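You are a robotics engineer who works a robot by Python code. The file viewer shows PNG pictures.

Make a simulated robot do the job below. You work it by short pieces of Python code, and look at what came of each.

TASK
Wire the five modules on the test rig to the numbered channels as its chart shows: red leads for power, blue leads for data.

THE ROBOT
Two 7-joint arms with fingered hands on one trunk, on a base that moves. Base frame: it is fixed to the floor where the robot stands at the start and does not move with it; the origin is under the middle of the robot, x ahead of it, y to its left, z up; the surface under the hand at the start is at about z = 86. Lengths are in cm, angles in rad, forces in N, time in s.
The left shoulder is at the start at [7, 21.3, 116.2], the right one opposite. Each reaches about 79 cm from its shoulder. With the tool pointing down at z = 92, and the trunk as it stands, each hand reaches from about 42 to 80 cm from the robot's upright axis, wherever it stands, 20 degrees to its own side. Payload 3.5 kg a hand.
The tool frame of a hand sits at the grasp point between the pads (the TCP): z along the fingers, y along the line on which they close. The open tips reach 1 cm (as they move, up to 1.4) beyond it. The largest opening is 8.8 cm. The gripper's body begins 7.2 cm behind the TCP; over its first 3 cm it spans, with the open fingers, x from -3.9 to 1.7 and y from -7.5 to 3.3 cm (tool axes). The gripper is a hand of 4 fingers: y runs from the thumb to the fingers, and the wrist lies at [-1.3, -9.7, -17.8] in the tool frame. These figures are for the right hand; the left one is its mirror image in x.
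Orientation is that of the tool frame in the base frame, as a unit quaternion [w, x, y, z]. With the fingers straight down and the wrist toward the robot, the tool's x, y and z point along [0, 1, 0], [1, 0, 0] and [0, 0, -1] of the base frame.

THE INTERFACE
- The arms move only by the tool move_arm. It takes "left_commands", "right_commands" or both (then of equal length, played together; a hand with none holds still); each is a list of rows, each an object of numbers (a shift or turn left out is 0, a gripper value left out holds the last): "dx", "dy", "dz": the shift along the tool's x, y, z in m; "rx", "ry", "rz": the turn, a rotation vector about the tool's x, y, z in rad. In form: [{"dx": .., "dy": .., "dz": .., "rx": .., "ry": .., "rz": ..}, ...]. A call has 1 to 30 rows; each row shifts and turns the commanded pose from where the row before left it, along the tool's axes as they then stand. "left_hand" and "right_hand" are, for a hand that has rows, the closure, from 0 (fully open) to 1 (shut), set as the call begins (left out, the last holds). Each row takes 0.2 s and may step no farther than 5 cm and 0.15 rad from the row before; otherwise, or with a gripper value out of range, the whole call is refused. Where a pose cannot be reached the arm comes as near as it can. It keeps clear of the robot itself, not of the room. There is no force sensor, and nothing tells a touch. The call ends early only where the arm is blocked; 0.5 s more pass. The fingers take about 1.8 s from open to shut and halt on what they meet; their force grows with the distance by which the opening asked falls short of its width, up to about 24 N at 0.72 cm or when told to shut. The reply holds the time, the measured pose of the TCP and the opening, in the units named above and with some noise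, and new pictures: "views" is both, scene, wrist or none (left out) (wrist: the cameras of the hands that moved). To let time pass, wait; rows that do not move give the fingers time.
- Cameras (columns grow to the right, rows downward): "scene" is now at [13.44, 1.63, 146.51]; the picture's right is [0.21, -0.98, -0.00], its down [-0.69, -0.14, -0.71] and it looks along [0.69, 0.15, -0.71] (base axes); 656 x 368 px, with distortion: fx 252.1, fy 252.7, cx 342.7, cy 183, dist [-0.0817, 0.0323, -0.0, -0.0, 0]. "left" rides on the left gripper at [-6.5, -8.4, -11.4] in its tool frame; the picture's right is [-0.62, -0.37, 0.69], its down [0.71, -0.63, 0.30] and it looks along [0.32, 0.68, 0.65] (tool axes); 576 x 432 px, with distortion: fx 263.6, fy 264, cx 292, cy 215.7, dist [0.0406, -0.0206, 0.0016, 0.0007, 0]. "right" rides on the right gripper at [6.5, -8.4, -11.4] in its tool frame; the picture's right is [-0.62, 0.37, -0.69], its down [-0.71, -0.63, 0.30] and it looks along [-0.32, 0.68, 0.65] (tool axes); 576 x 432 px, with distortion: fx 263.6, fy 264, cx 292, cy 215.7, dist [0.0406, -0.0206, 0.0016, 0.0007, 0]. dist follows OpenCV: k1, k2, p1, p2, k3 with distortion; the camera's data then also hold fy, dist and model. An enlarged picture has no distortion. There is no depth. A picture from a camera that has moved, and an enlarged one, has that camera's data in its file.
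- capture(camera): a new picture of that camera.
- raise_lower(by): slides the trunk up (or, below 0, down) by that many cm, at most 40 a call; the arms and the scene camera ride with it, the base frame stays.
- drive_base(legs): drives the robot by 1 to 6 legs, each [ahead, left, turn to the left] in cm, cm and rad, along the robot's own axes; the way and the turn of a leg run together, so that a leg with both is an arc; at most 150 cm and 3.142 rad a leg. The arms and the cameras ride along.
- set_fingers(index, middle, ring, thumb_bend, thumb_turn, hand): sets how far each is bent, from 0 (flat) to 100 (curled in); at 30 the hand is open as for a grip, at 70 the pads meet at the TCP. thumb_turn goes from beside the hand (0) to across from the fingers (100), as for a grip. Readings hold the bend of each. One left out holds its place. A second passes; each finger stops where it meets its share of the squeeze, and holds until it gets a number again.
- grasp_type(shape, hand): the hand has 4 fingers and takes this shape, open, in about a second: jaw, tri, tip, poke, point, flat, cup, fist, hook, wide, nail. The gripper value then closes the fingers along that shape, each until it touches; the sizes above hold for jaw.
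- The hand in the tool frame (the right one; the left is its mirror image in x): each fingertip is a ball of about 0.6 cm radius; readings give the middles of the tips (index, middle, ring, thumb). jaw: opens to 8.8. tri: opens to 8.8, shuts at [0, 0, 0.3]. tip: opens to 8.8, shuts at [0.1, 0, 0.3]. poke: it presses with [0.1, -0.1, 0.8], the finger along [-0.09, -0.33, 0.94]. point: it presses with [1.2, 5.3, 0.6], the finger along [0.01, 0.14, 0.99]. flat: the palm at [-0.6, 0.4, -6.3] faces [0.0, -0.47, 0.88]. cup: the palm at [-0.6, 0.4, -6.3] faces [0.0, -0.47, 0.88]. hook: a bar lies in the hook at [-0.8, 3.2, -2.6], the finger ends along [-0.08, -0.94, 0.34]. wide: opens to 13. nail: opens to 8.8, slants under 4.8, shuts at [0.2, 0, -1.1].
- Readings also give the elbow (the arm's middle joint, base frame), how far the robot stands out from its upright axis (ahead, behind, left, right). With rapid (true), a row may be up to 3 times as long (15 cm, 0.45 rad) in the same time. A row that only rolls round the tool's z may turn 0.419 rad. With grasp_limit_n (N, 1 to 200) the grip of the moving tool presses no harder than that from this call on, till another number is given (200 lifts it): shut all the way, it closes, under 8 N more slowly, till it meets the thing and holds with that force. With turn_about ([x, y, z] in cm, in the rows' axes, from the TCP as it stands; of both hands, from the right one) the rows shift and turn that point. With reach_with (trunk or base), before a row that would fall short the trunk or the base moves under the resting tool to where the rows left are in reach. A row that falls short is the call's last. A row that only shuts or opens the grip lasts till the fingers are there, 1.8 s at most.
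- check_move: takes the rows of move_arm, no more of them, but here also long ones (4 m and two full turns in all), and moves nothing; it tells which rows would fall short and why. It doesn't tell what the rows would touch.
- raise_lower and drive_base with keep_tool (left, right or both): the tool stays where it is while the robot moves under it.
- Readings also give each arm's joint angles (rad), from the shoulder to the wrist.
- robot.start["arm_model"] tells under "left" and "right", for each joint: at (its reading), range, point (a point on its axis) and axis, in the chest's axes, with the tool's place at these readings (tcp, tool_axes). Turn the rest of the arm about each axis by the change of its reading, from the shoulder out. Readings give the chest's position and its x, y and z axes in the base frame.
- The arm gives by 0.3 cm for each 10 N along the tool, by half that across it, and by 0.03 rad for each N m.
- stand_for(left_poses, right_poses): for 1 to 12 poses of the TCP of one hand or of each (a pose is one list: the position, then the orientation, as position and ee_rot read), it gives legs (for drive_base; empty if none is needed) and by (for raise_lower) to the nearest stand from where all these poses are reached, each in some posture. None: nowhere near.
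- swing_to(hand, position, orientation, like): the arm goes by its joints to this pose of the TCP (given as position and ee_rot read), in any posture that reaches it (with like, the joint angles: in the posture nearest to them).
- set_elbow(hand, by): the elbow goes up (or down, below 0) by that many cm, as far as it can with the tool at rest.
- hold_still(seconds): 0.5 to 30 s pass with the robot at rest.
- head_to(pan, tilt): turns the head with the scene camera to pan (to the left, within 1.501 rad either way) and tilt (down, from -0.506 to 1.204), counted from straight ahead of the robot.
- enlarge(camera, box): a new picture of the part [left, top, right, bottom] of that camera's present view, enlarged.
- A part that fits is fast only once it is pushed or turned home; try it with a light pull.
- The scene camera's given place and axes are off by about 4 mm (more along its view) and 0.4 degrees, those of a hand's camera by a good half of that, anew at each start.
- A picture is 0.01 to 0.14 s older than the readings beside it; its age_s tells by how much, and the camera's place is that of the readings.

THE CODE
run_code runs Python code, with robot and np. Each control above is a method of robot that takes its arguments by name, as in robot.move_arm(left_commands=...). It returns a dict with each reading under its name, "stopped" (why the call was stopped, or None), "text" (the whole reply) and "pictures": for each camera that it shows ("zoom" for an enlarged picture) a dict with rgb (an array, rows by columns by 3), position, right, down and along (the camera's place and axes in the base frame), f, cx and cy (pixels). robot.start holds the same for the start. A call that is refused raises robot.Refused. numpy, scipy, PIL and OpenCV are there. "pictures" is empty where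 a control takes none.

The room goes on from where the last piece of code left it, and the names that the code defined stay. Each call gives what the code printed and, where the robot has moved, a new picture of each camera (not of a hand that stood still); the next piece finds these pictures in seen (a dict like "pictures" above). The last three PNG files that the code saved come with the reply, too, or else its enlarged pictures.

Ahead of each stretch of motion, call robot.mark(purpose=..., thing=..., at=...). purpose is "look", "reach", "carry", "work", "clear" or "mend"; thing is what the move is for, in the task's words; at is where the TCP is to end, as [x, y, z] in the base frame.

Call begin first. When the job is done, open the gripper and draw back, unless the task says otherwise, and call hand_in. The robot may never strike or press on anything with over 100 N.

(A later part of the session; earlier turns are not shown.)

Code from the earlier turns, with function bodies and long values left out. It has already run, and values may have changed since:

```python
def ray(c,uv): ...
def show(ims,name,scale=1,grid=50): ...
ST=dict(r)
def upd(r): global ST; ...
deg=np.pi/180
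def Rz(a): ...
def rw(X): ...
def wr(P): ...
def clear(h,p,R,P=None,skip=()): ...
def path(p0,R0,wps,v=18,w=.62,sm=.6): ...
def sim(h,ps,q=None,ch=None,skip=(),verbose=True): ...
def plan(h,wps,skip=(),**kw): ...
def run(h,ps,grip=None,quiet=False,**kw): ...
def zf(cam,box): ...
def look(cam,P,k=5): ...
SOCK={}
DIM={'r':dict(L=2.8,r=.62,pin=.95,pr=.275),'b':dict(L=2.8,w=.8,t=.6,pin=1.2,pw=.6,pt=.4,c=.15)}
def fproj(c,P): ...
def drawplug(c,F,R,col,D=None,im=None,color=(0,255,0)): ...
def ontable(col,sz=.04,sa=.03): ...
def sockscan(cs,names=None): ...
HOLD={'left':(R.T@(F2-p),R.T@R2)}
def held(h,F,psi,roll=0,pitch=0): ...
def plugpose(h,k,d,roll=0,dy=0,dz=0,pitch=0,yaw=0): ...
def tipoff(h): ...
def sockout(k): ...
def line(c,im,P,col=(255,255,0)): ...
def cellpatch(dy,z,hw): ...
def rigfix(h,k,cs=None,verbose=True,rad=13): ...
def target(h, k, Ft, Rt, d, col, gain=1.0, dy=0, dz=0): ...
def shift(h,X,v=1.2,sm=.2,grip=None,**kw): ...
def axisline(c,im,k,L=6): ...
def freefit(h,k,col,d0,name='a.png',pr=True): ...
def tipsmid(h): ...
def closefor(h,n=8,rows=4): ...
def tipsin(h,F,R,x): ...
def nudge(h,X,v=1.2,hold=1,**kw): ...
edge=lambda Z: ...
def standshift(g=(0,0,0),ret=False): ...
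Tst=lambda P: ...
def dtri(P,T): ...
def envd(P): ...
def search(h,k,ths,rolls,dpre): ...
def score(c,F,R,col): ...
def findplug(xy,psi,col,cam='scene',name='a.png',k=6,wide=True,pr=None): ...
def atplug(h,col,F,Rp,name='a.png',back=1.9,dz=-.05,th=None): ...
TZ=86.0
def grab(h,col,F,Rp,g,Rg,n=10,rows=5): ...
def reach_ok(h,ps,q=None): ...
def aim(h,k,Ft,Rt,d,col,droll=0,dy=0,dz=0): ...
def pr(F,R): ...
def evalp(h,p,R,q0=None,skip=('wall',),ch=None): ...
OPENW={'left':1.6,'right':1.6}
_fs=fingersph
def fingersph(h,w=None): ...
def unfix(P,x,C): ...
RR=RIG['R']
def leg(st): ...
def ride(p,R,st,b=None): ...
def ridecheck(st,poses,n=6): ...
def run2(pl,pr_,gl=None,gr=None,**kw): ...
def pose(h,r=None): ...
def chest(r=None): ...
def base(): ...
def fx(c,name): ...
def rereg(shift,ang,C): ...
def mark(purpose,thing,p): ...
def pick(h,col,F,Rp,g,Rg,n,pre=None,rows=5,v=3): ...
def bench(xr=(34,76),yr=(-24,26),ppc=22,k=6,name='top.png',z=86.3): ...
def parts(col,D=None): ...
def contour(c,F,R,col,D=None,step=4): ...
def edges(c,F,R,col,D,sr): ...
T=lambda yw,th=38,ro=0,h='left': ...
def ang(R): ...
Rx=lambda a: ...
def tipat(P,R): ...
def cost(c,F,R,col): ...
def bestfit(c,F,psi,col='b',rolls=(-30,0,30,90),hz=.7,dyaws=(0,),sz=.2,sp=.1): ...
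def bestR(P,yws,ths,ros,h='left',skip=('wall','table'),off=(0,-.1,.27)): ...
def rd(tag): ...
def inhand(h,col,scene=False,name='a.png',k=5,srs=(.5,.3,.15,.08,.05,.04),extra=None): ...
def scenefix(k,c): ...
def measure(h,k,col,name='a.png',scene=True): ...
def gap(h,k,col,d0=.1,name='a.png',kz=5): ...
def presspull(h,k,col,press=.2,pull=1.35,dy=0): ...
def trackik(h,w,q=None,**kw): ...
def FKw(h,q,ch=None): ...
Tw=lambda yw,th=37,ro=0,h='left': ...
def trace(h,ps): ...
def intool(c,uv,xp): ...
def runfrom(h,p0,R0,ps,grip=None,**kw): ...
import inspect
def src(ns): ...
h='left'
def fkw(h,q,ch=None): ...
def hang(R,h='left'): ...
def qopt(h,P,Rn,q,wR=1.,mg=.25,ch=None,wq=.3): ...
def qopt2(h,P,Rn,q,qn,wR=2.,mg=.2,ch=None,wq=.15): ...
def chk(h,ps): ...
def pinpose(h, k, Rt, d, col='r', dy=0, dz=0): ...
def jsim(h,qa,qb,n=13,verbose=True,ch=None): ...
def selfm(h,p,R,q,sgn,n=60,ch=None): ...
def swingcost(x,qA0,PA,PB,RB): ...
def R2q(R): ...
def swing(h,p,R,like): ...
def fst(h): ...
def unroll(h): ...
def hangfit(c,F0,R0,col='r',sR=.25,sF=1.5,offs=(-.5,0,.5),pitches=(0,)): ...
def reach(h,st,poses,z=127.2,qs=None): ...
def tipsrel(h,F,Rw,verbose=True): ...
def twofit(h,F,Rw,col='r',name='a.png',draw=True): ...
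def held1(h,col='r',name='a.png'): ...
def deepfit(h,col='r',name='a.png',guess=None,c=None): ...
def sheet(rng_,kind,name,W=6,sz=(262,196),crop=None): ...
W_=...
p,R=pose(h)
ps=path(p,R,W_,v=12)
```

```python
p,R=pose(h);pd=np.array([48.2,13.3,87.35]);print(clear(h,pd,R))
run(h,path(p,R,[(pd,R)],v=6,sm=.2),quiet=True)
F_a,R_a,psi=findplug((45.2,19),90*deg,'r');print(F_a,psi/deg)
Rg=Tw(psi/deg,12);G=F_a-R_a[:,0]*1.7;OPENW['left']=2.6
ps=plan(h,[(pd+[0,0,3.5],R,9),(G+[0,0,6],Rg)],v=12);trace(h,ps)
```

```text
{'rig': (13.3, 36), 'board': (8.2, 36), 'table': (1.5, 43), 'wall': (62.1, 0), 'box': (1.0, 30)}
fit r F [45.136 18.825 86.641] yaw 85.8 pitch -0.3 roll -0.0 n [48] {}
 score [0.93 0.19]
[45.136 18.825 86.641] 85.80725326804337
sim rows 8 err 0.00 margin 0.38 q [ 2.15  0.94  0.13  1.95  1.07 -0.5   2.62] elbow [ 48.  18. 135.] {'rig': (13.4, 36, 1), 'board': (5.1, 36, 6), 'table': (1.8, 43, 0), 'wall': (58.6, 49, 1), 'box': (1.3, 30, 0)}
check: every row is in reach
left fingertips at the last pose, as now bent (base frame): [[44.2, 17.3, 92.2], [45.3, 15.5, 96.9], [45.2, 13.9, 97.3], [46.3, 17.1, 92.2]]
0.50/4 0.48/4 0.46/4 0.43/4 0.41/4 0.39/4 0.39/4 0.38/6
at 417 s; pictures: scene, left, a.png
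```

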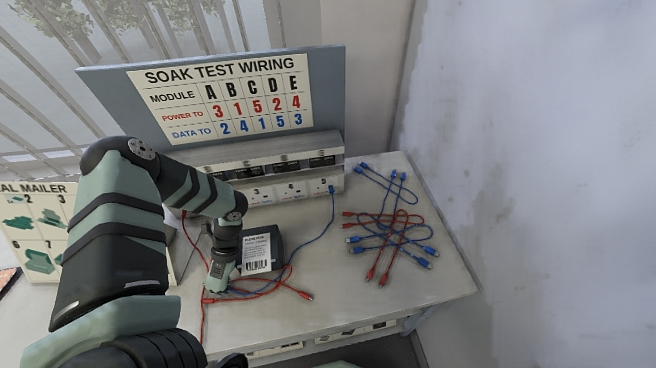

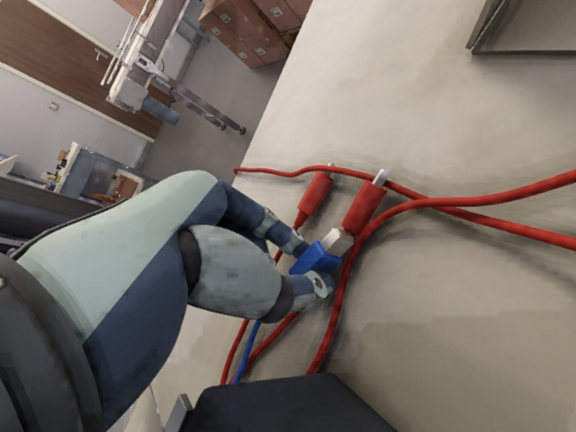

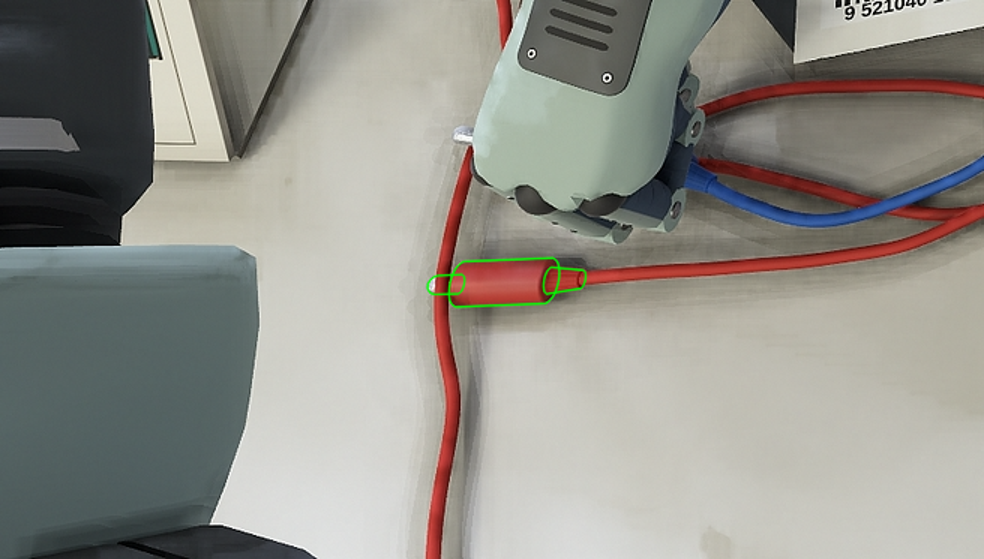

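```python
mark('clear','blue plug laid in front of the box',pd+[0,0,4])
p,R=pose(h);run(h,[(p,R)]*2+ps,grip=.72,quiet=True)
mark('reach','red lead plug',G)
upd(robot.grasp_type(shape='nail',hand='left'));fst(h)
r=upd(robot.move_arm(left_commands=[{}],left_hand=.72,grasp_limit_n=5));fst(h);print(ST['left_fingertips'])
cC=look('left',[F_a-R_a[:,0]*1.3],4);cF=zf('left',[215,190,385,335]);cS=look('scene',[pose(h)[0]],6);show([cF,cS],'a.png',scale=1.2,grid=0)
```

```text
open 8.28 tips [[0.04, 5.0, 0.12], [0.07, -4.89, 0.24]] dist 9.89 bend [30.0, 93.0, 95.0, 35.0, 99.0] t 421.0
 open 2.49 tips [[-0.16, 1.77, -1.14], [-0.22, -1.95, -1.06]] dist 3.72 bend [70.0, 93.0, 95.0, 50.0, 100.0] t 423.1
[[-0.16, 1.77, -1.14], [0.7, -0.32, -3.99], [2.11, -0.58, -4.62], [-0.22, -1.95, -1.06]]
at 423 s; pictures: scene, left, a.png
```

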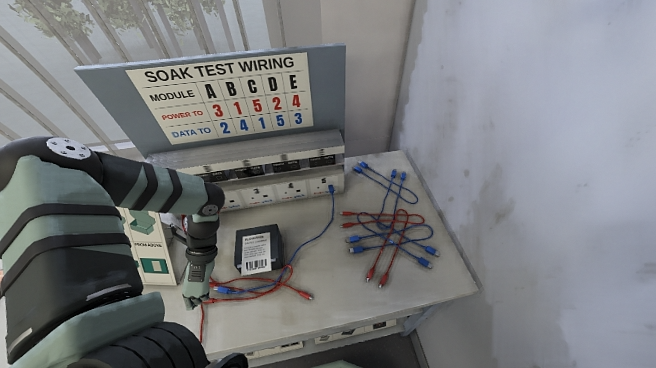

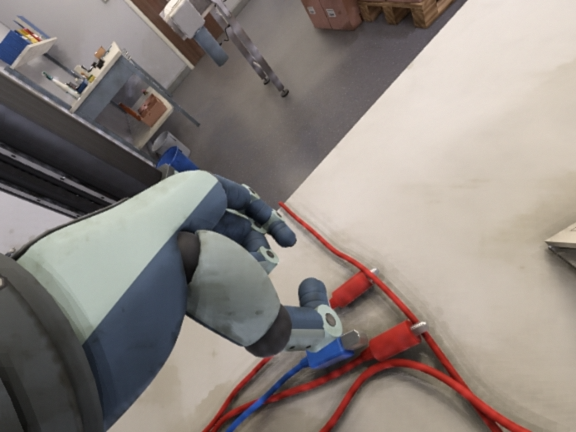

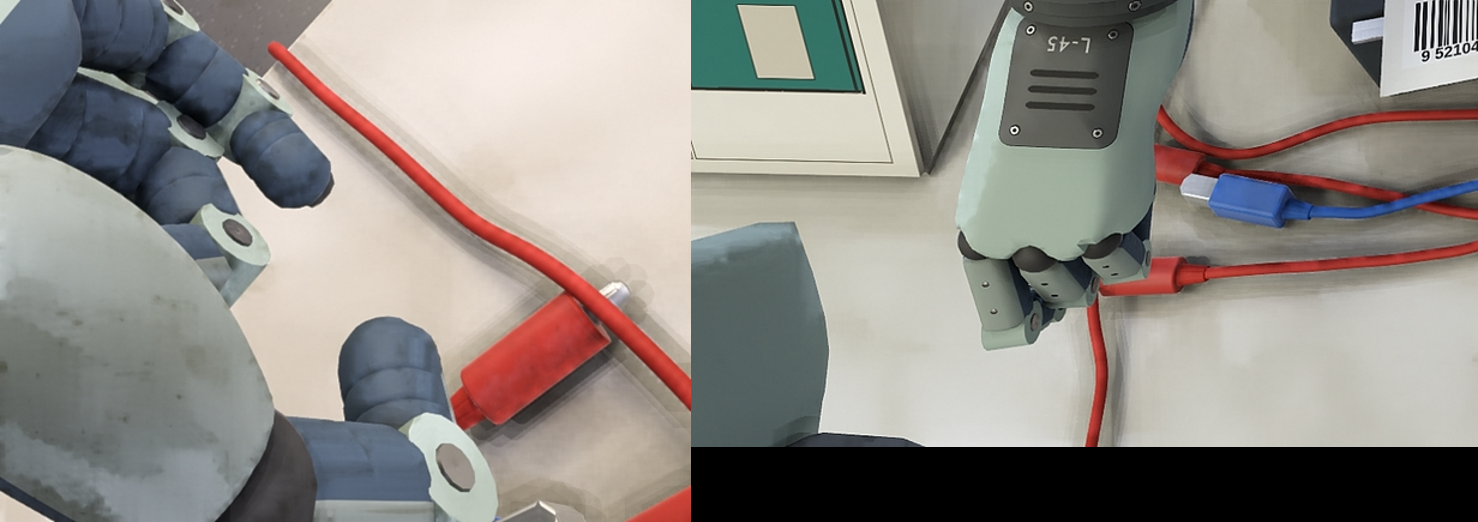

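```python
p,R=pose(h)
def intool(c,uv,x0):
    o,d=ray(c,uv);o=R.T@(o-p);d=R.T@d;return (o+d*(x0-o[0])/d[0]).round(2)
print('thumb IP',intool(cF,(456/1.2,467/1.2),-.85),'thumb tip',intool(cF,(390/1.2,365/1.2),-.22),'index DIP',intool(cF,(268/1.2,87/1.2),-.75),'index tip',intool(cF,(290/1.2,168/1.2),-.16),'PIP',intool(cF,(175/1.2,18/1.2),-.8))
c0=fx(robot.capture(camera='left')['pictures']['left'],'left')
print('tip shape: thumb IP',intool(c0,(260+(208/392)*112,220+((805-588)/294)*84),-.7),'index DIP',intool(c0,(260+(130/392)*112,220+((632-588)/294)*84),-.65))
cC=look('left',[F_a-R_a[:,0]*1.3],4);F_,R_=hangfit(cC,F_a,R_a,sR=.05,sF=.25,offs=(0,));print(F_,F_a)
```

```text
thumb IP [-0.85 -3.99 -2.26] thumb tip [-0.22 -2.03 -1.47] index DIP [-0.75  3.12 -1.76] index tip [-0.16  1.91 -1.34] PIP [-0.8   4.   -3.45]
tip shape: thumb IP [-0.7  -1.84 -1.29] index DIP [-0.65  2.   -0.65]
  89 [-29.2   15.95   0.67] yaw 81.2 pitch -1.2 roll -0.0
[45.12  18.709 86.756] [45.136 18.825 86.641]
at 423 s; pictures: 1261_zoom.png
```

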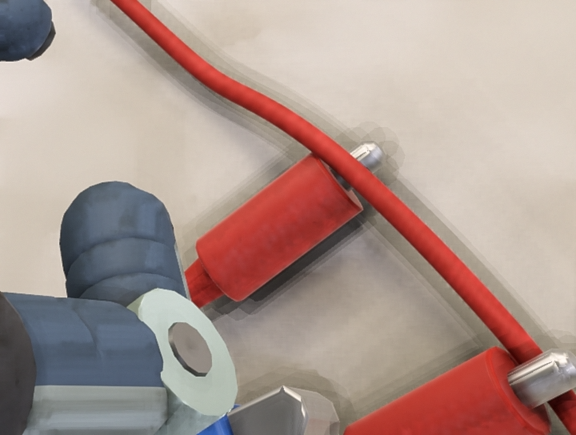

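```python
F_a=F_.copy();F_a[2]=TZ+.65;F_a[:2]=(F_[:2]+[45.14,18.8])/2;psi=83*deg;R_a=Rz(psi)
Rg=Tw(83,14);G=F_a-R_a[:,0]*1.9
# tips' middles 0.75 above the bench, plug nearer the thumb
g=G+[0,0,.15]+R_a[:,1]*.2-Rg@np.array([-.2,-.09,-1.1]);print(g,clear(h,g,Rg))
p,R=pose(h);run(h,path(p,R,[(g+[0,0,1.6],Rg),(g,Rg,3)],v=7,sm=.3),grip=.775);fst(h);tipsrel(h,F_a,R_a)
cF=zf('left',[240,205,380,310]);show([drawplug(cF,F_a,R_a,'r')],'a.png',scale=1.6,grid=0)
```

```text
[44.619 16.975 85.684] {'rig': (17.6, 0), 'board': (4.9, 36), 'table': (-0.2, 43), 'wall': (64.7, 0), 'box': (0.7, 21)}
t 425.1 left [44.41 16.75 86.18] err [-0.21 -0.23  0.5 ] [ 0.4 -0.2 -0.4] open 1.99 q [ 1.83  0.9   0.28  1.84  0.99 -0.38  2.66] chest z 127.11
 open 1.99 tips [[-0.23, 1.55, -1.05], [-0.37, -1.58, -1.2]] dist 3.14 bend [71.0, 93.0, 95.0, 50.0, 100.0] t 425.1
 tips vs plug [[-2.12, 2.02, 0.61], [-2.0, -1.11, 0.79]] mid [-2.06  0.46  0.7 ]
at 425 s; pictures: scene, left, a.png
```

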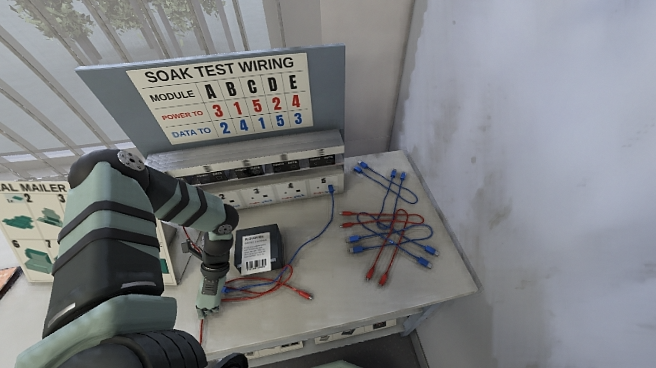

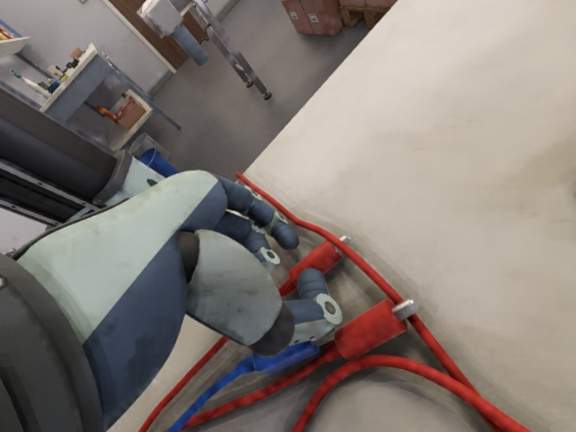

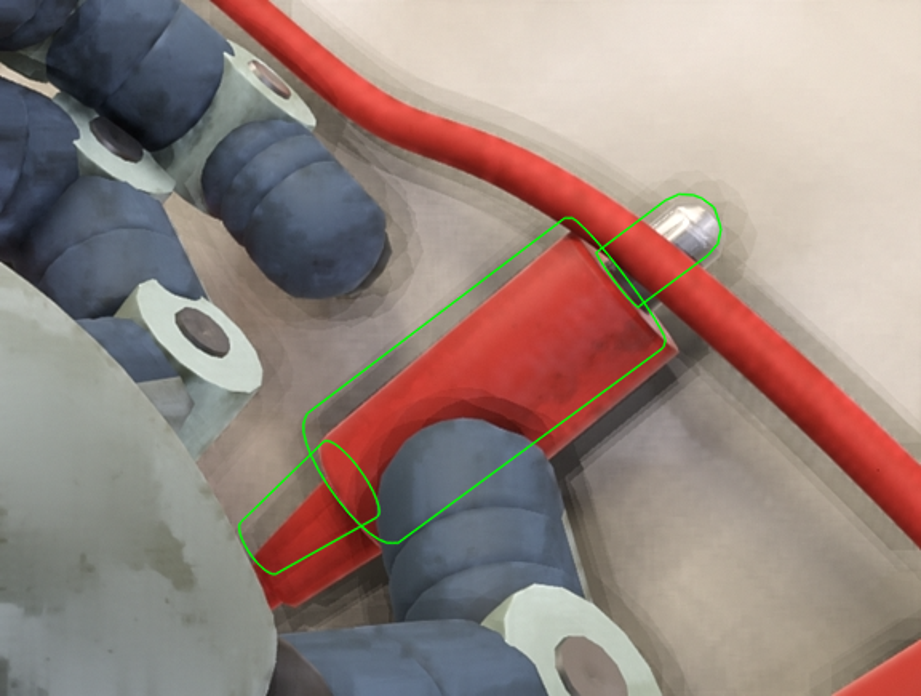

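```python
p,R=pose(h);yv=R_a[:,1]
run(h,path(p,R,[(p+[0,0,.45],R),(p+yv*1.9+[0,0,.4],R),(p+yv*2.0,R)],v=3,sm=.2));fst(h)
cC=look('left',[F_a+yv*1.5-R_a[:,0]*1.3],4);F_,R_=hangfit(cC,F_a+yv*1.4,R_a,sR=.3,sF=.8,offs=(-.4,0,.4));tipsrel(h,F_,R_);show([drawplug(cC,F_,R_,'r')],'a.png',scale=1.5,grid=0)
```

```text
t 426.9 left [42.51 17.1  85.73] err [ 0.09  0.11 -0.45] [-0.5  0.2  0.2] open 1.99 q [ 1.82  0.92  0.27  1.89  0.97 -0.33  2.68] chest z 127.15
 open 1.99 tips [[-0.23, 1.55, -1.05], [-0.23, -1.63, -1.02]] dist 3.18 bend [71.0, 93.0, 95.0, 50.0, 100.0] t 426.9
  101 [-31.46  15.86   0.6 ] yaw 89.3 pitch -2.3 roll -0.2
  99 [-31.45  15.86   0.6 ] yaw 89.5 pitch -2.6 roll -0.2
  99 [-31.46  15.86   0.6 ] yaw 89.6 pitch -2.7 roll 0.3
 tips vs plug [[-0.96, 2.01, 0.06], [-1.61, -1.1, 0.03]] mid [-1.28  0.46  0.04]
at 427 s; pictures: scene, left, a.png
```

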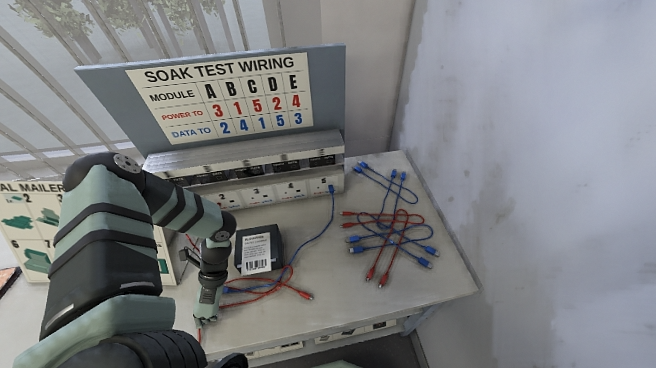

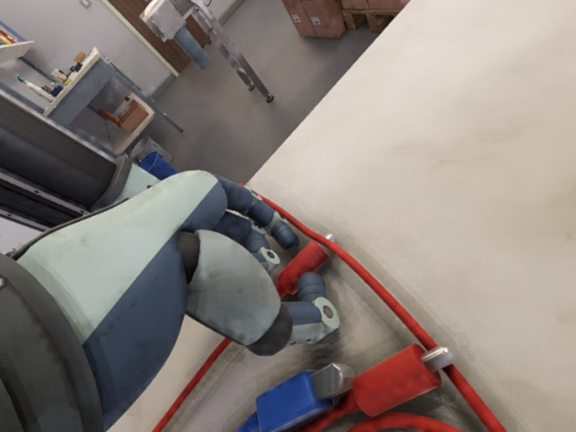

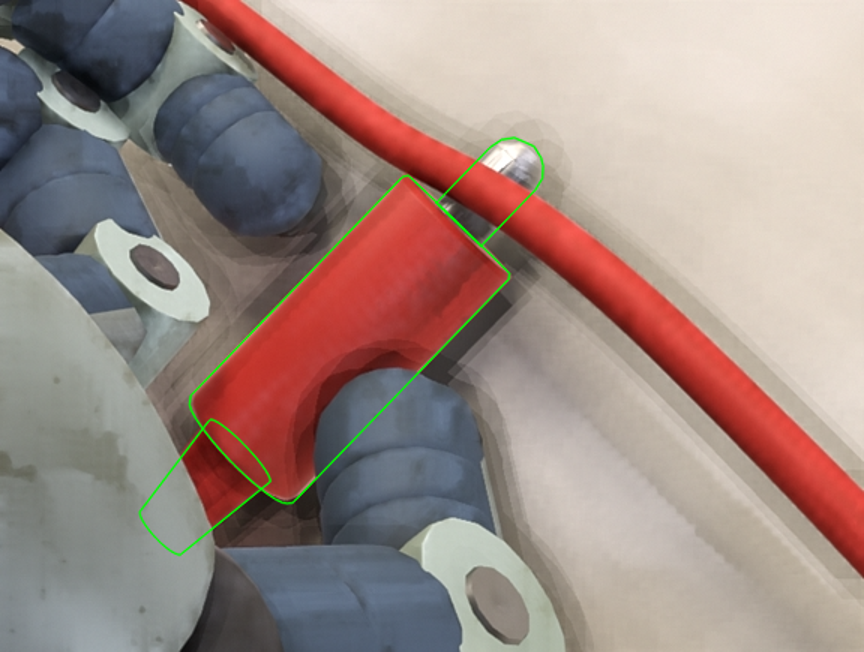

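```python
F_a,R_a=F_,R_;psi=np.arctan2(R_a[1,0],R_a[0,0]);p,R=pose(h);m0=tipsmid(h)
Rg=Tw(psi/deg-3,14);G=F_a-R_a[:,0]*1.8;G[2]=m0[2]-.12;g=G-Rg@(R.T@(m0-p))
run(h,path(p,R,[(g,Rg)],v=2,w=.4,sm=.2));tipsrel(h,F_a,R_a)
closefor(h,5,4);fst(h)
cC=look('left',[F_a-R_a[:,0]*1.3],4);F_,R_=hangfit(cC,F_a,R_a,sR=.15,sF=.4,offs=(-.2,0,.2));tipsrel(h,F_,R_);show([drawplug(cC,F_,R_,'r')],'a.png',scale=1.5,grid=0)
```

```text
t 428.1 left [42.98 16.58 85.68] err [-0.03 -0.04  0.07] [0.2 0.1 0.1] open 1.98 q [ 1.82  0.96  0.29  1.84  0.96 -0.42  2.74] chest z 127.16
 tips vs plug [[-1.75, 1.62, -0.01], [-1.92, -1.56, -0.04]] mid [-1.83  0.03 -0.03]
t 429.7 open 0.86 [-0.33  0.87 -1.12 -0.21 -1.3  -1.22]
 open 0.86 tips [[-0.33, 0.87, -1.12], [-0.21, -1.3, -1.22]] dist 2.18 bend [74.0, 98.0, 99.0, 50.0, 100.0] t 429.7
  99 [-31.07  15.85   0.7 ] yaw 89.2 pitch -3.1 roll -0.2
  99 [-31.07  15.86   0.7 ] yaw 89.4 pitch -3.3 roll -0.2
  98 [-31.07  15.85   0.7 ] yaw 89.2 pitch -2.9 roll -0.2
 tips vs plug [[-1.69, 1.34, -0.05], [-1.96, -0.82, 0.01]] mid [-1.83  0.26 -0.02]
at 430 s; pictures: scene, left, a.png
```

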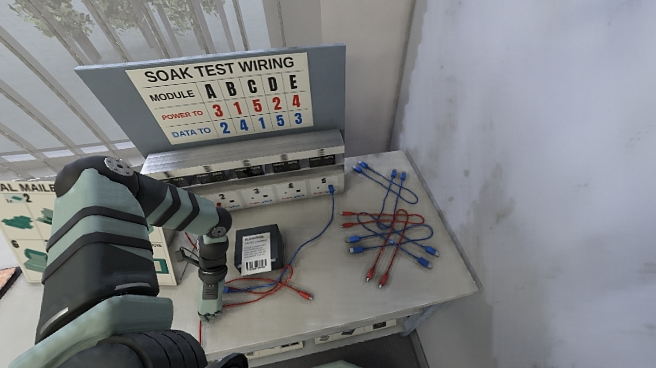

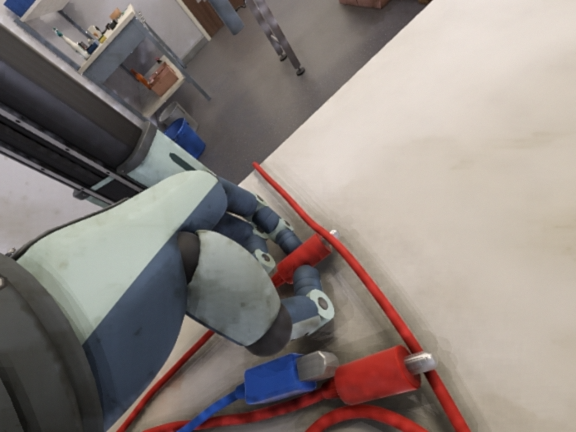

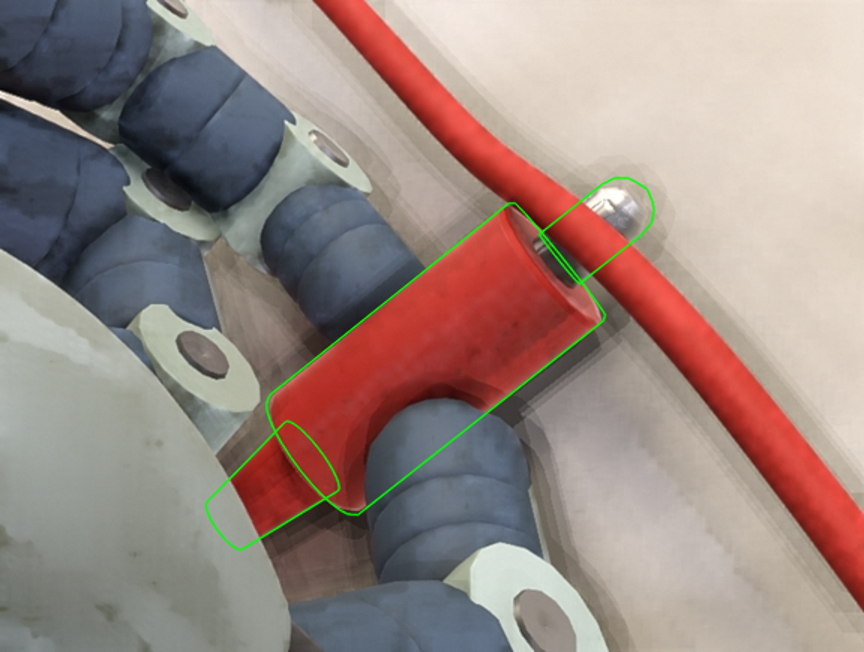

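```python
p,R=pose(h);HOLD[h]=(R.T@(F_-p),R.T@R_);unroll(h)
W_=[(p-R_a[:,0]*1.6+[0,0,.5],R,4),(p-R_a[:,0]*3.2+[.5,0,4],Tw(88,12),8),(np.array([46,8,98]),Tw(65,8)),(np.array([49,2,106]),Tw(40,6))]
mark('carry','red lead plug to channel 3 POWER',rw(SOCK['3P']+[-2,0,0]))
ps=plan(h,W_,v=13,w=.6);run(h,ps);fst(h);_=held1(h);cs=bench((38,70),(-22,22),ppc=24,k=6)
```

```text
sim rows 16 err 0.00 margin 0.24 q [ 2.42  0.35  0.41  2.17  1.1  -0.77  2.35] elbow [ 46.   3. 147.] {'rig': (16.5, 49, 0), 'board': (4.8, 36, 0), 'table': (-0.2, 43, 0), 'wall': (44.3, 49, 15), 'box': (1.2, 21, 2)}
check: every row is in reach
left fingertips at the last pose, as now bent (base frame): [[48.7, 2.9, 107.0], [48.4, 1.1, 110.4], [47.5, -0.1, 110.8], [50.0, 1.1, 107.1]]
t 433.4 left [ 49.2    2.07 105.88] err [ 0.2   0.07 -0.12] [-0.3  0.  -0. ] open 0.83 q [ 2.4   0.39  0.45  2.17  1.17 -0.75  2.34] chest z 127.34
 open 0.83 tips [[-0.3, 0.92, -1.03], [-0.21, -1.3, -1.22]] dist 2.23 bend [74.0, 99.0, 100.0, 50.0, 100.0] t 433.4
 score [0.6  0.37]
 in tool [-1.96 -0.05 -0.92] was [-2.03 -0.37 -0.65] tilt 6.4 yaw 2.0 roll -0.8 open 0.83 tipdist 2.23 score [0.82 0.02] edges 119
  [[-1.62, 1.03, -0.08], [-1.81, -1.19, 0.1]]
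at 433 s; pictures: scene, left, a.png, top.png
```

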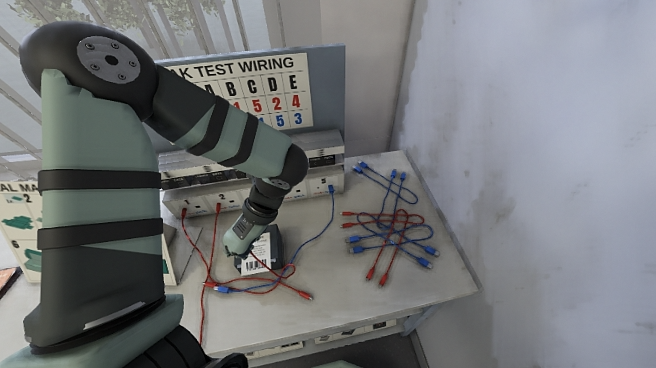

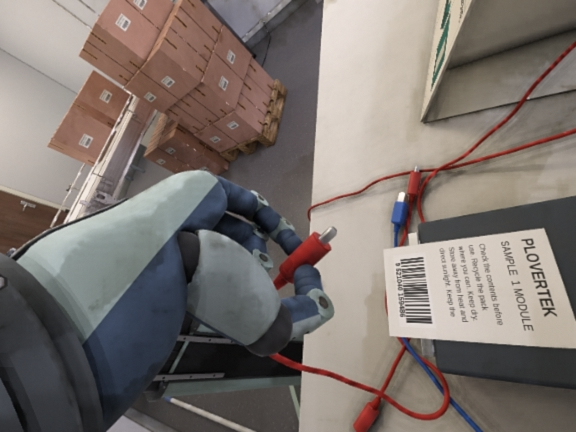

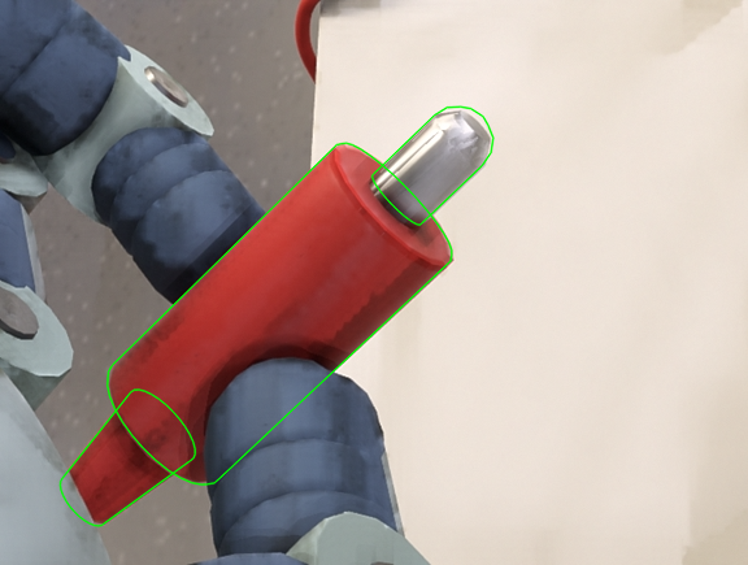

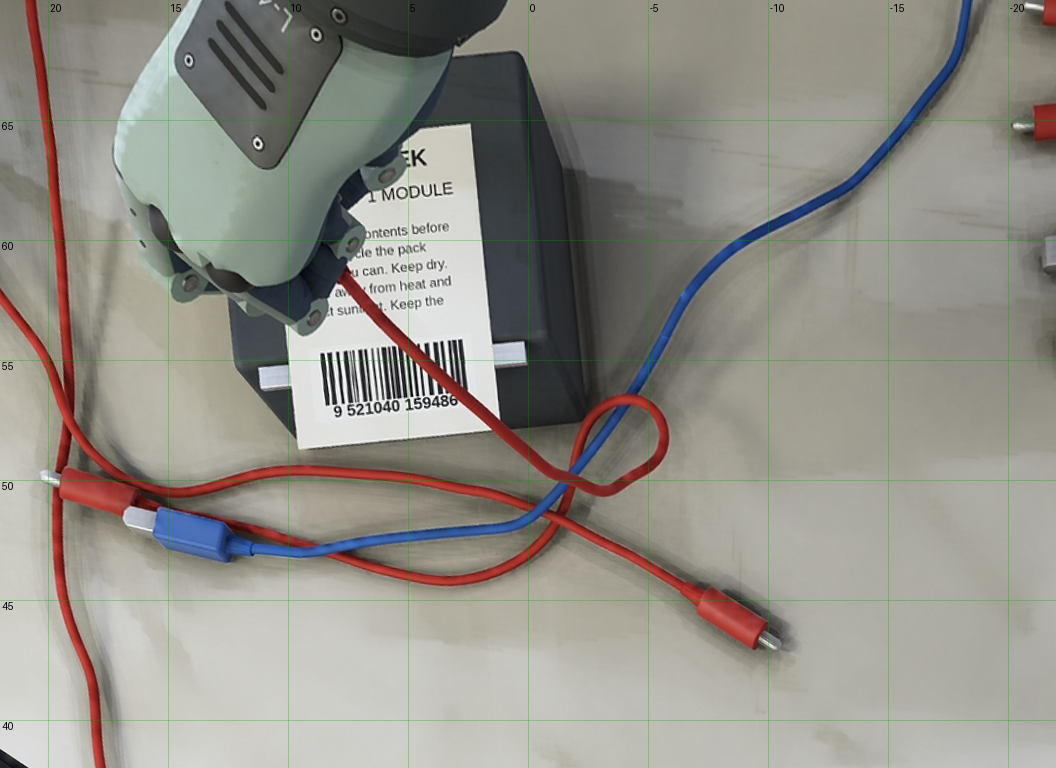

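```python
_fs0=_fs
def _fs(h,w):
    if ST[h+'_shape']!='nail': return _fs0(h,w)
    S=_fs0(h,w).copy();s=1 if h=='left' else -1
    S[:5]=[(-.25*s,w/2+.45,-1.1,.6),(-.2*s,w/2+1.8,-1.8,.8),(-.2*s,w/2+2.7,-3.6,.85),(-.2*s,-w/2-.7,-1.2,.62),(-.2*s,-w/2-2.7,-2.2,.9)];return S
k='3P';Rt=T(-8,27,0);pg,_=pinpose(h,k,Rt,1.3);print(wr(pg),ang(Rt@HOLD[h][1]))
W_=[(np.array([55,0,114.]),Tw(18,12)),(np.array([63,3,109.]),Tw(0,20)),(rw([-7,2,12]),T(-8,27)),(pg,Rt,8)]
ps=plan(h,W_,v=14,w=.6);trace(h,ps)
```

```text
[-3.528  2.402  3.044] yaw -5.9 pitch 20.6 roll -0.8
sim rows 21 err 0.00 margin 0.32 q [1.77 0.25 0.08 1.5  0.83 0.1  1.78] elbow [ 52.  -2. 130.] {'rig': (2.0, 36, 20), 'board': (15.6, 42, 11), 'table': (3.3, 46, 20), 'wall': (41.1, 49, 4), 'box': (2.2, 19, 20)}
check: every row is in reach
left fingertips at the last pose, as now bent (base frame): [[71.9, 8.8, 90.2], [69.2, 7.8, 93.1], [67.7, 7.6, 93.0], [71.6, 6.6, 90.4]]
0.32/4 0.33/4 0.33/4 0.32/4 0.33/4 0.36/4 0.40/4 0.43/4 0.45/3 0.48/3 0.52/4 0.54/4 0.57/4 0.58/4 0.59/4 0.60/4 0.61/4 0.62/4 0.63/4 0.64/4 0.63/4
at 433 s; pictures: scene
```

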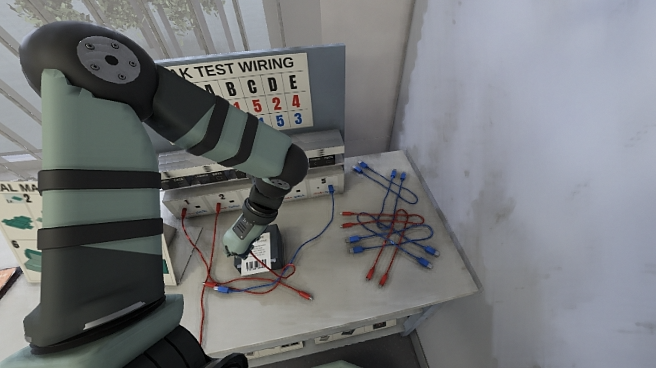

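```python
p,R=pose(h);run(h,path(p,R,W_[:2]+[(rw([-8,2,13.5]),T(-8,26))],v=14,w=.6));fst(h);_=held1(h);cs=bench((38,76),(-22,22),ppc=22,k=6)
```

```text
t 436.9 left [67.55  6.98 99.72] err [-0.07  0.01  0.13] [-0.3 -0.2 -0.1] open 0.86 q [2.16 0.28 0.12 1.92 0.98 0.09 1.83] chest z 127.37
 open 0.86 tips [[-0.3, 0.92, -1.03], [-0.21, -1.3, -1.22]] dist 2.23 bend [74.0, 99.0, 100.0, 50.0, 100.0] t 436.9
 score [0.72 0.26]
 in tool [-1.8  -0.06 -0.61] was [-1.96 -0.05 -0.92] tilt 8.7 yaw 1.5 roll -0.1 open 0.86 tipdist 2.23 score [0.81 0.02] edges 118
  [[-1.52, 1.02, 0.19], [-1.7, -1.19, 0.36]]
at 437 s; pictures: scene, left, a.png, top.png
```

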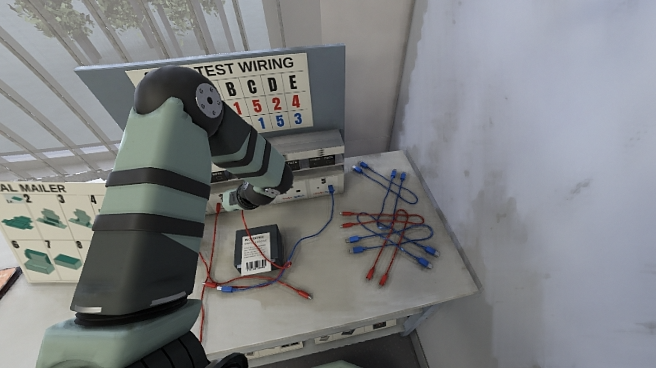

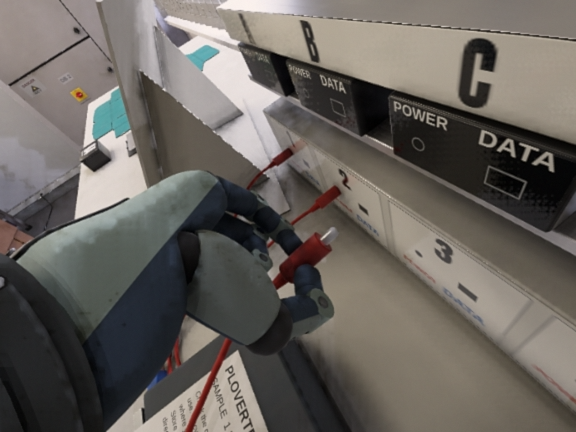

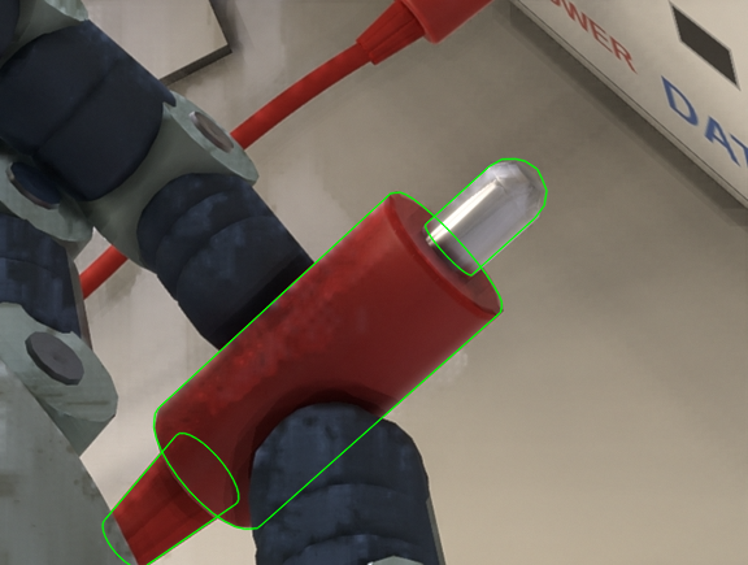

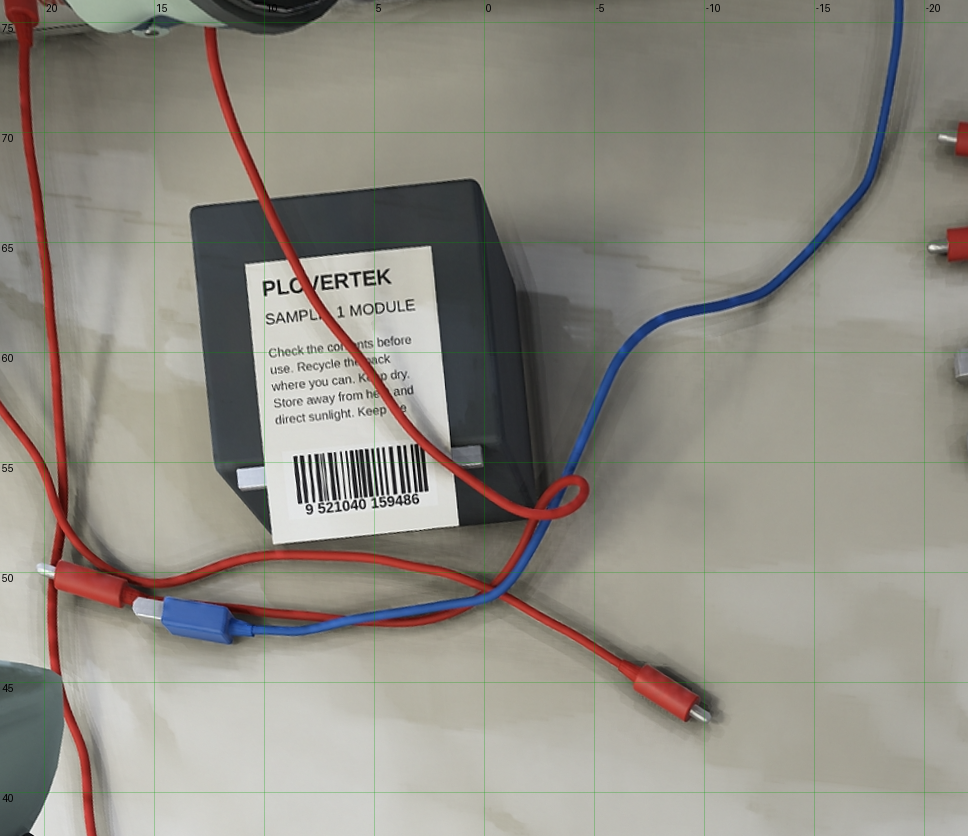

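```python
s_=inspect.getsource(inhand).replace("(.12 if col=='r' else .3)",".3");exec(s_)
_=held1(h)
Rt=T(-8,28,0);pg,_=pinpose(h,k,Rt,1.1)
p,R=pose(h);run(h,path(p,R,[(pg+RR@[-1.2,0,2.5],Rt),(pg,Rt,6)],v=11,sm=.4));fst(h);Ft,Rt_=measure(h,k,'r',scene=False)
```

```text
score [0.81 0.01]
 in tool [-1.79 -0.06 -0.61] was [-1.8  -0.06 -0.61] tilt 8.5 yaw 1.4 roll -0.0 open 0.86 tipdist 2.23 score [0.81 0.01] edges 125
  [[-1.52, 1.01, 0.2], [-1.69, -1.2, 0.37]]
t 439.0 left [72.31  7.73 89.44] err [ 0.06 -0.13 -0.04] [ 0.4 -0.   0.1] open 0.69 q [1.79 0.28 0.1  1.52 0.85 0.14 1.78] chest z 127.37
 open 0.69 tips [[-0.35, 0.72, -1.03], [-0.21, -1.3, -1.22]] dist 2.03 bend [74.0, 98.0, 100.0, 50.0, 100.0] t 439.0
 in tool [-1.38 -0.11  0.28] was [-1.79 -0.06 -0.61] tilt 34.8 yaw -1.3 roll -3.4 open 0.69 tipdist 2.03 score [0.76 0.01] edges 129
 hand front [-2.09 -0.11 -1.12] tip [-1.14 -0.27 -1.23] yaw -9.6 pitch -6.9 roll 2.9 tips [[-1.62, 0.82, 0.44], [-1.79, -1.19, 0.64]]
at 439 s; pictures: scene, left, a.png
```

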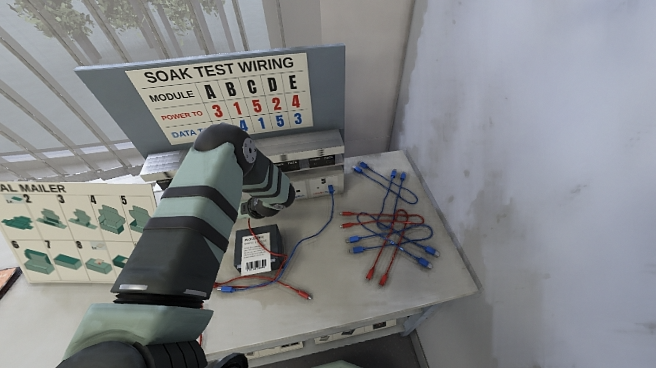

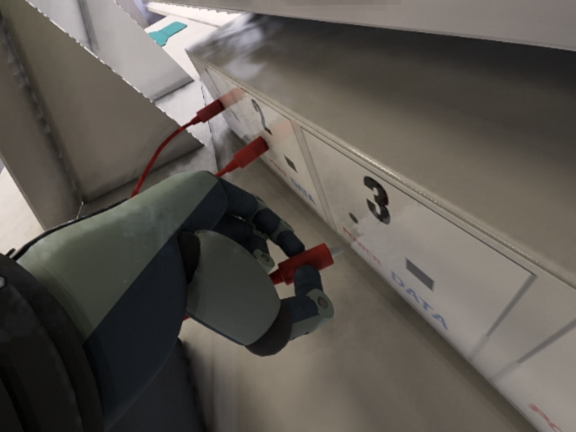

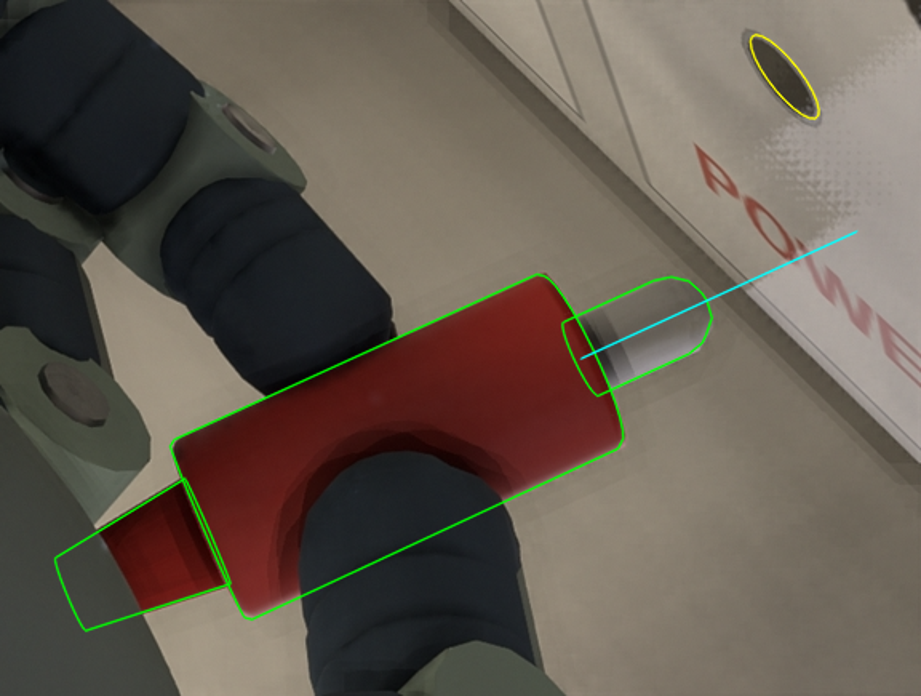

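```python
def pinaim(h,k,Ft,Rt,Rnew,d,col='r',dy=0,dz=0):
    # tool pose (orientation Rnew) that puts the measured plug's pin end on the socket axis, d before the face
    p,R=pose(h);L=DIM[col]['pin']-.27;f=HOLD[h][0];Q=HOLD[h][1];loc=f+Q[:,0]*L
    bias=(Ft+Rt[:,0]*L)-(p+R@loc)
    return rw(SOCK[k]+[-d-.27,dy,dz])-bias-Rnew@loc
unroll(h);Rn=T(-4,32.5,0);pg=pinaim(h,k,Ft,Rt_,Rn,.35);print(clear(h,pg,Rn),clear(h,pg+RR[:,0]*1.5,Rn))
p,R=pose(h);run(h,path(p,R,[(pg,Rn)],v=5,sm=.2));fst(h);Ft,Rt_=measure(h,k,'r',scene=False)
```

```text
{'rig': (1.7, 36), 'board': (19.2, 32), 'table': (4.3, 46), 'wall': (51.4, 0), 'box': (2.9, 19)} {'rig': (0.2, 36), 'board': (19.8, 32), 'table': (4.3, 46), 'wall': (51.4, 0), 'box': (3.6, 19)}
t 440.0 left [73.12  7.94 90.46] err [ 0.03  0.06 -0.02] [ 0.1 -0.   0.1] open 0.69 q [1.78 0.26 0.13 1.5  0.92 0.14 1.88] chest z 127.37
 open 0.69 tips [[-0.35, 0.72, -1.03], [-0.21, -1.3, -1.22]] dist 2.03 bend [74.0, 98.0, 100.0, 50.0, 100.0] t 440.0
 in tool [-1.24 -0.21  0.24] was [-1.38 -0.11  0.28] tilt 35.0 yaw -1.3 roll -0.0 open 0.69 tipdist 2.03 score [0.76 0.02] edges 131
 hand front [-1.36  0.05 -0.08] tip [-0.4  -0.04 -0.12] yaw -5.5 pitch -2.6 roll -0.2 tips [[-1.48, 0.9, 0.53], [-1.66, -1.13, 0.61]]
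at 440 s; pictures: scene, left, a.png
```

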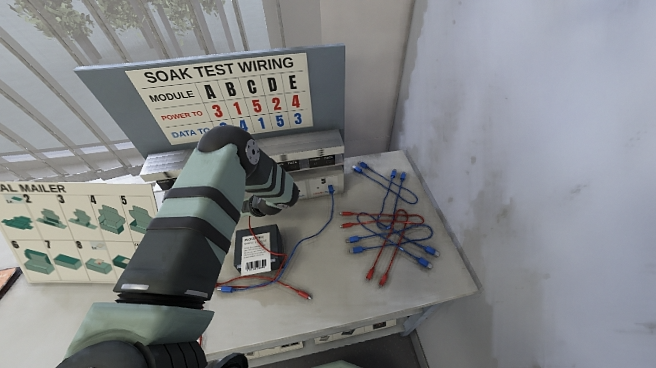

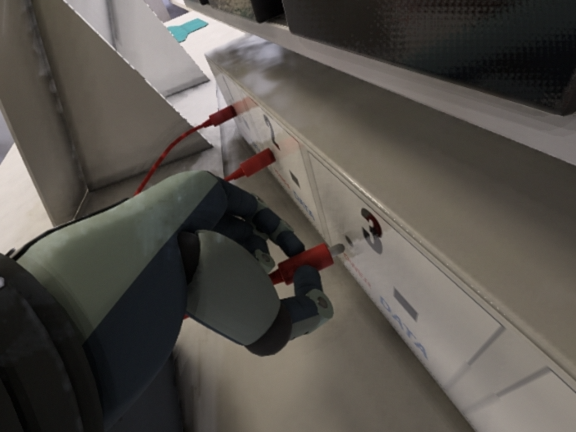

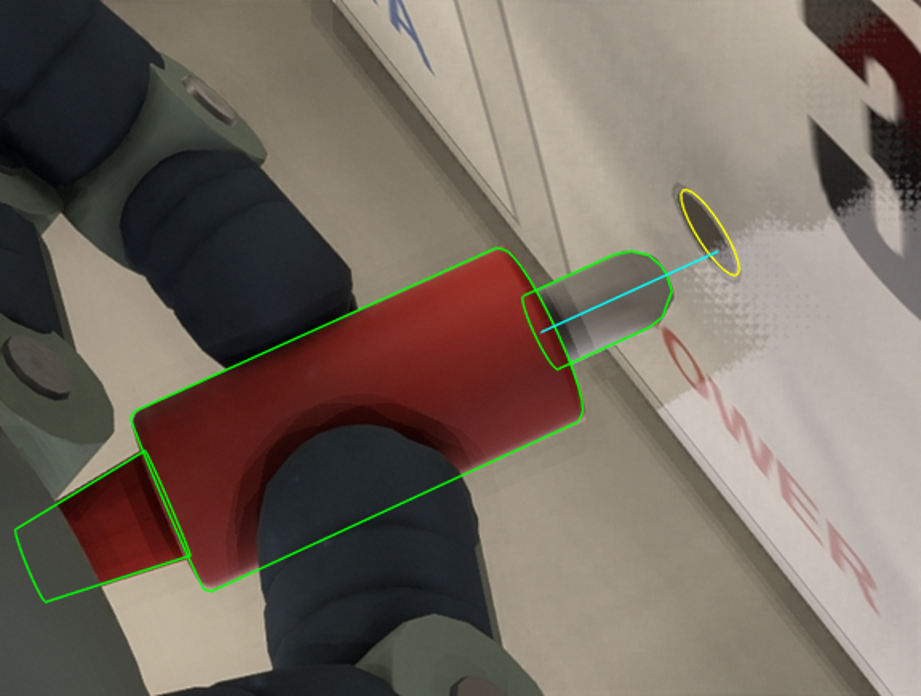

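```python
Rn=T(-3,34.5,0);pa=pinaim(h,k,Ft,Rt_,Rn,.12);pb=pinaim(h,k,Ft,Rt_,Rn,-.75)
mark('work','push the red plug into channel 3 POWER',pb)
p,R=pose(h);run(h,path(p,R,[(pa,Rn),(pb,Rn)],v=1.5,sm=.2));fst(h);_=gap(h,k,'r')
```

```text
t 441.5 left [73.95  8.01 90.38] err [-0.32 -0.02 -0.12] [-0.1  0.3 -0. ] open 0.7 q [1.75 0.26 0.12 1.44 0.92 0.12 1.88] chest z 127.37
 open 0.7 tips [[-0.35, 0.72, -1.03], [-0.09, -1.2, -1.2]] dist 1.94 bend [74.0, 98.0, 100.0, 50.0, 100.0] t 441.5
 GAP 0.74 [ 0.13 -0.01] yaw -5.0 pitch -0.5 roll -0.1 edges 99 tips [[-1.88, 1.04, 0.43], [-2.29, -0.86, 0.43]] mid [-2.08  0.09  0.43] open 0.7
at 441 s; pictures: scene, left, a.png
```

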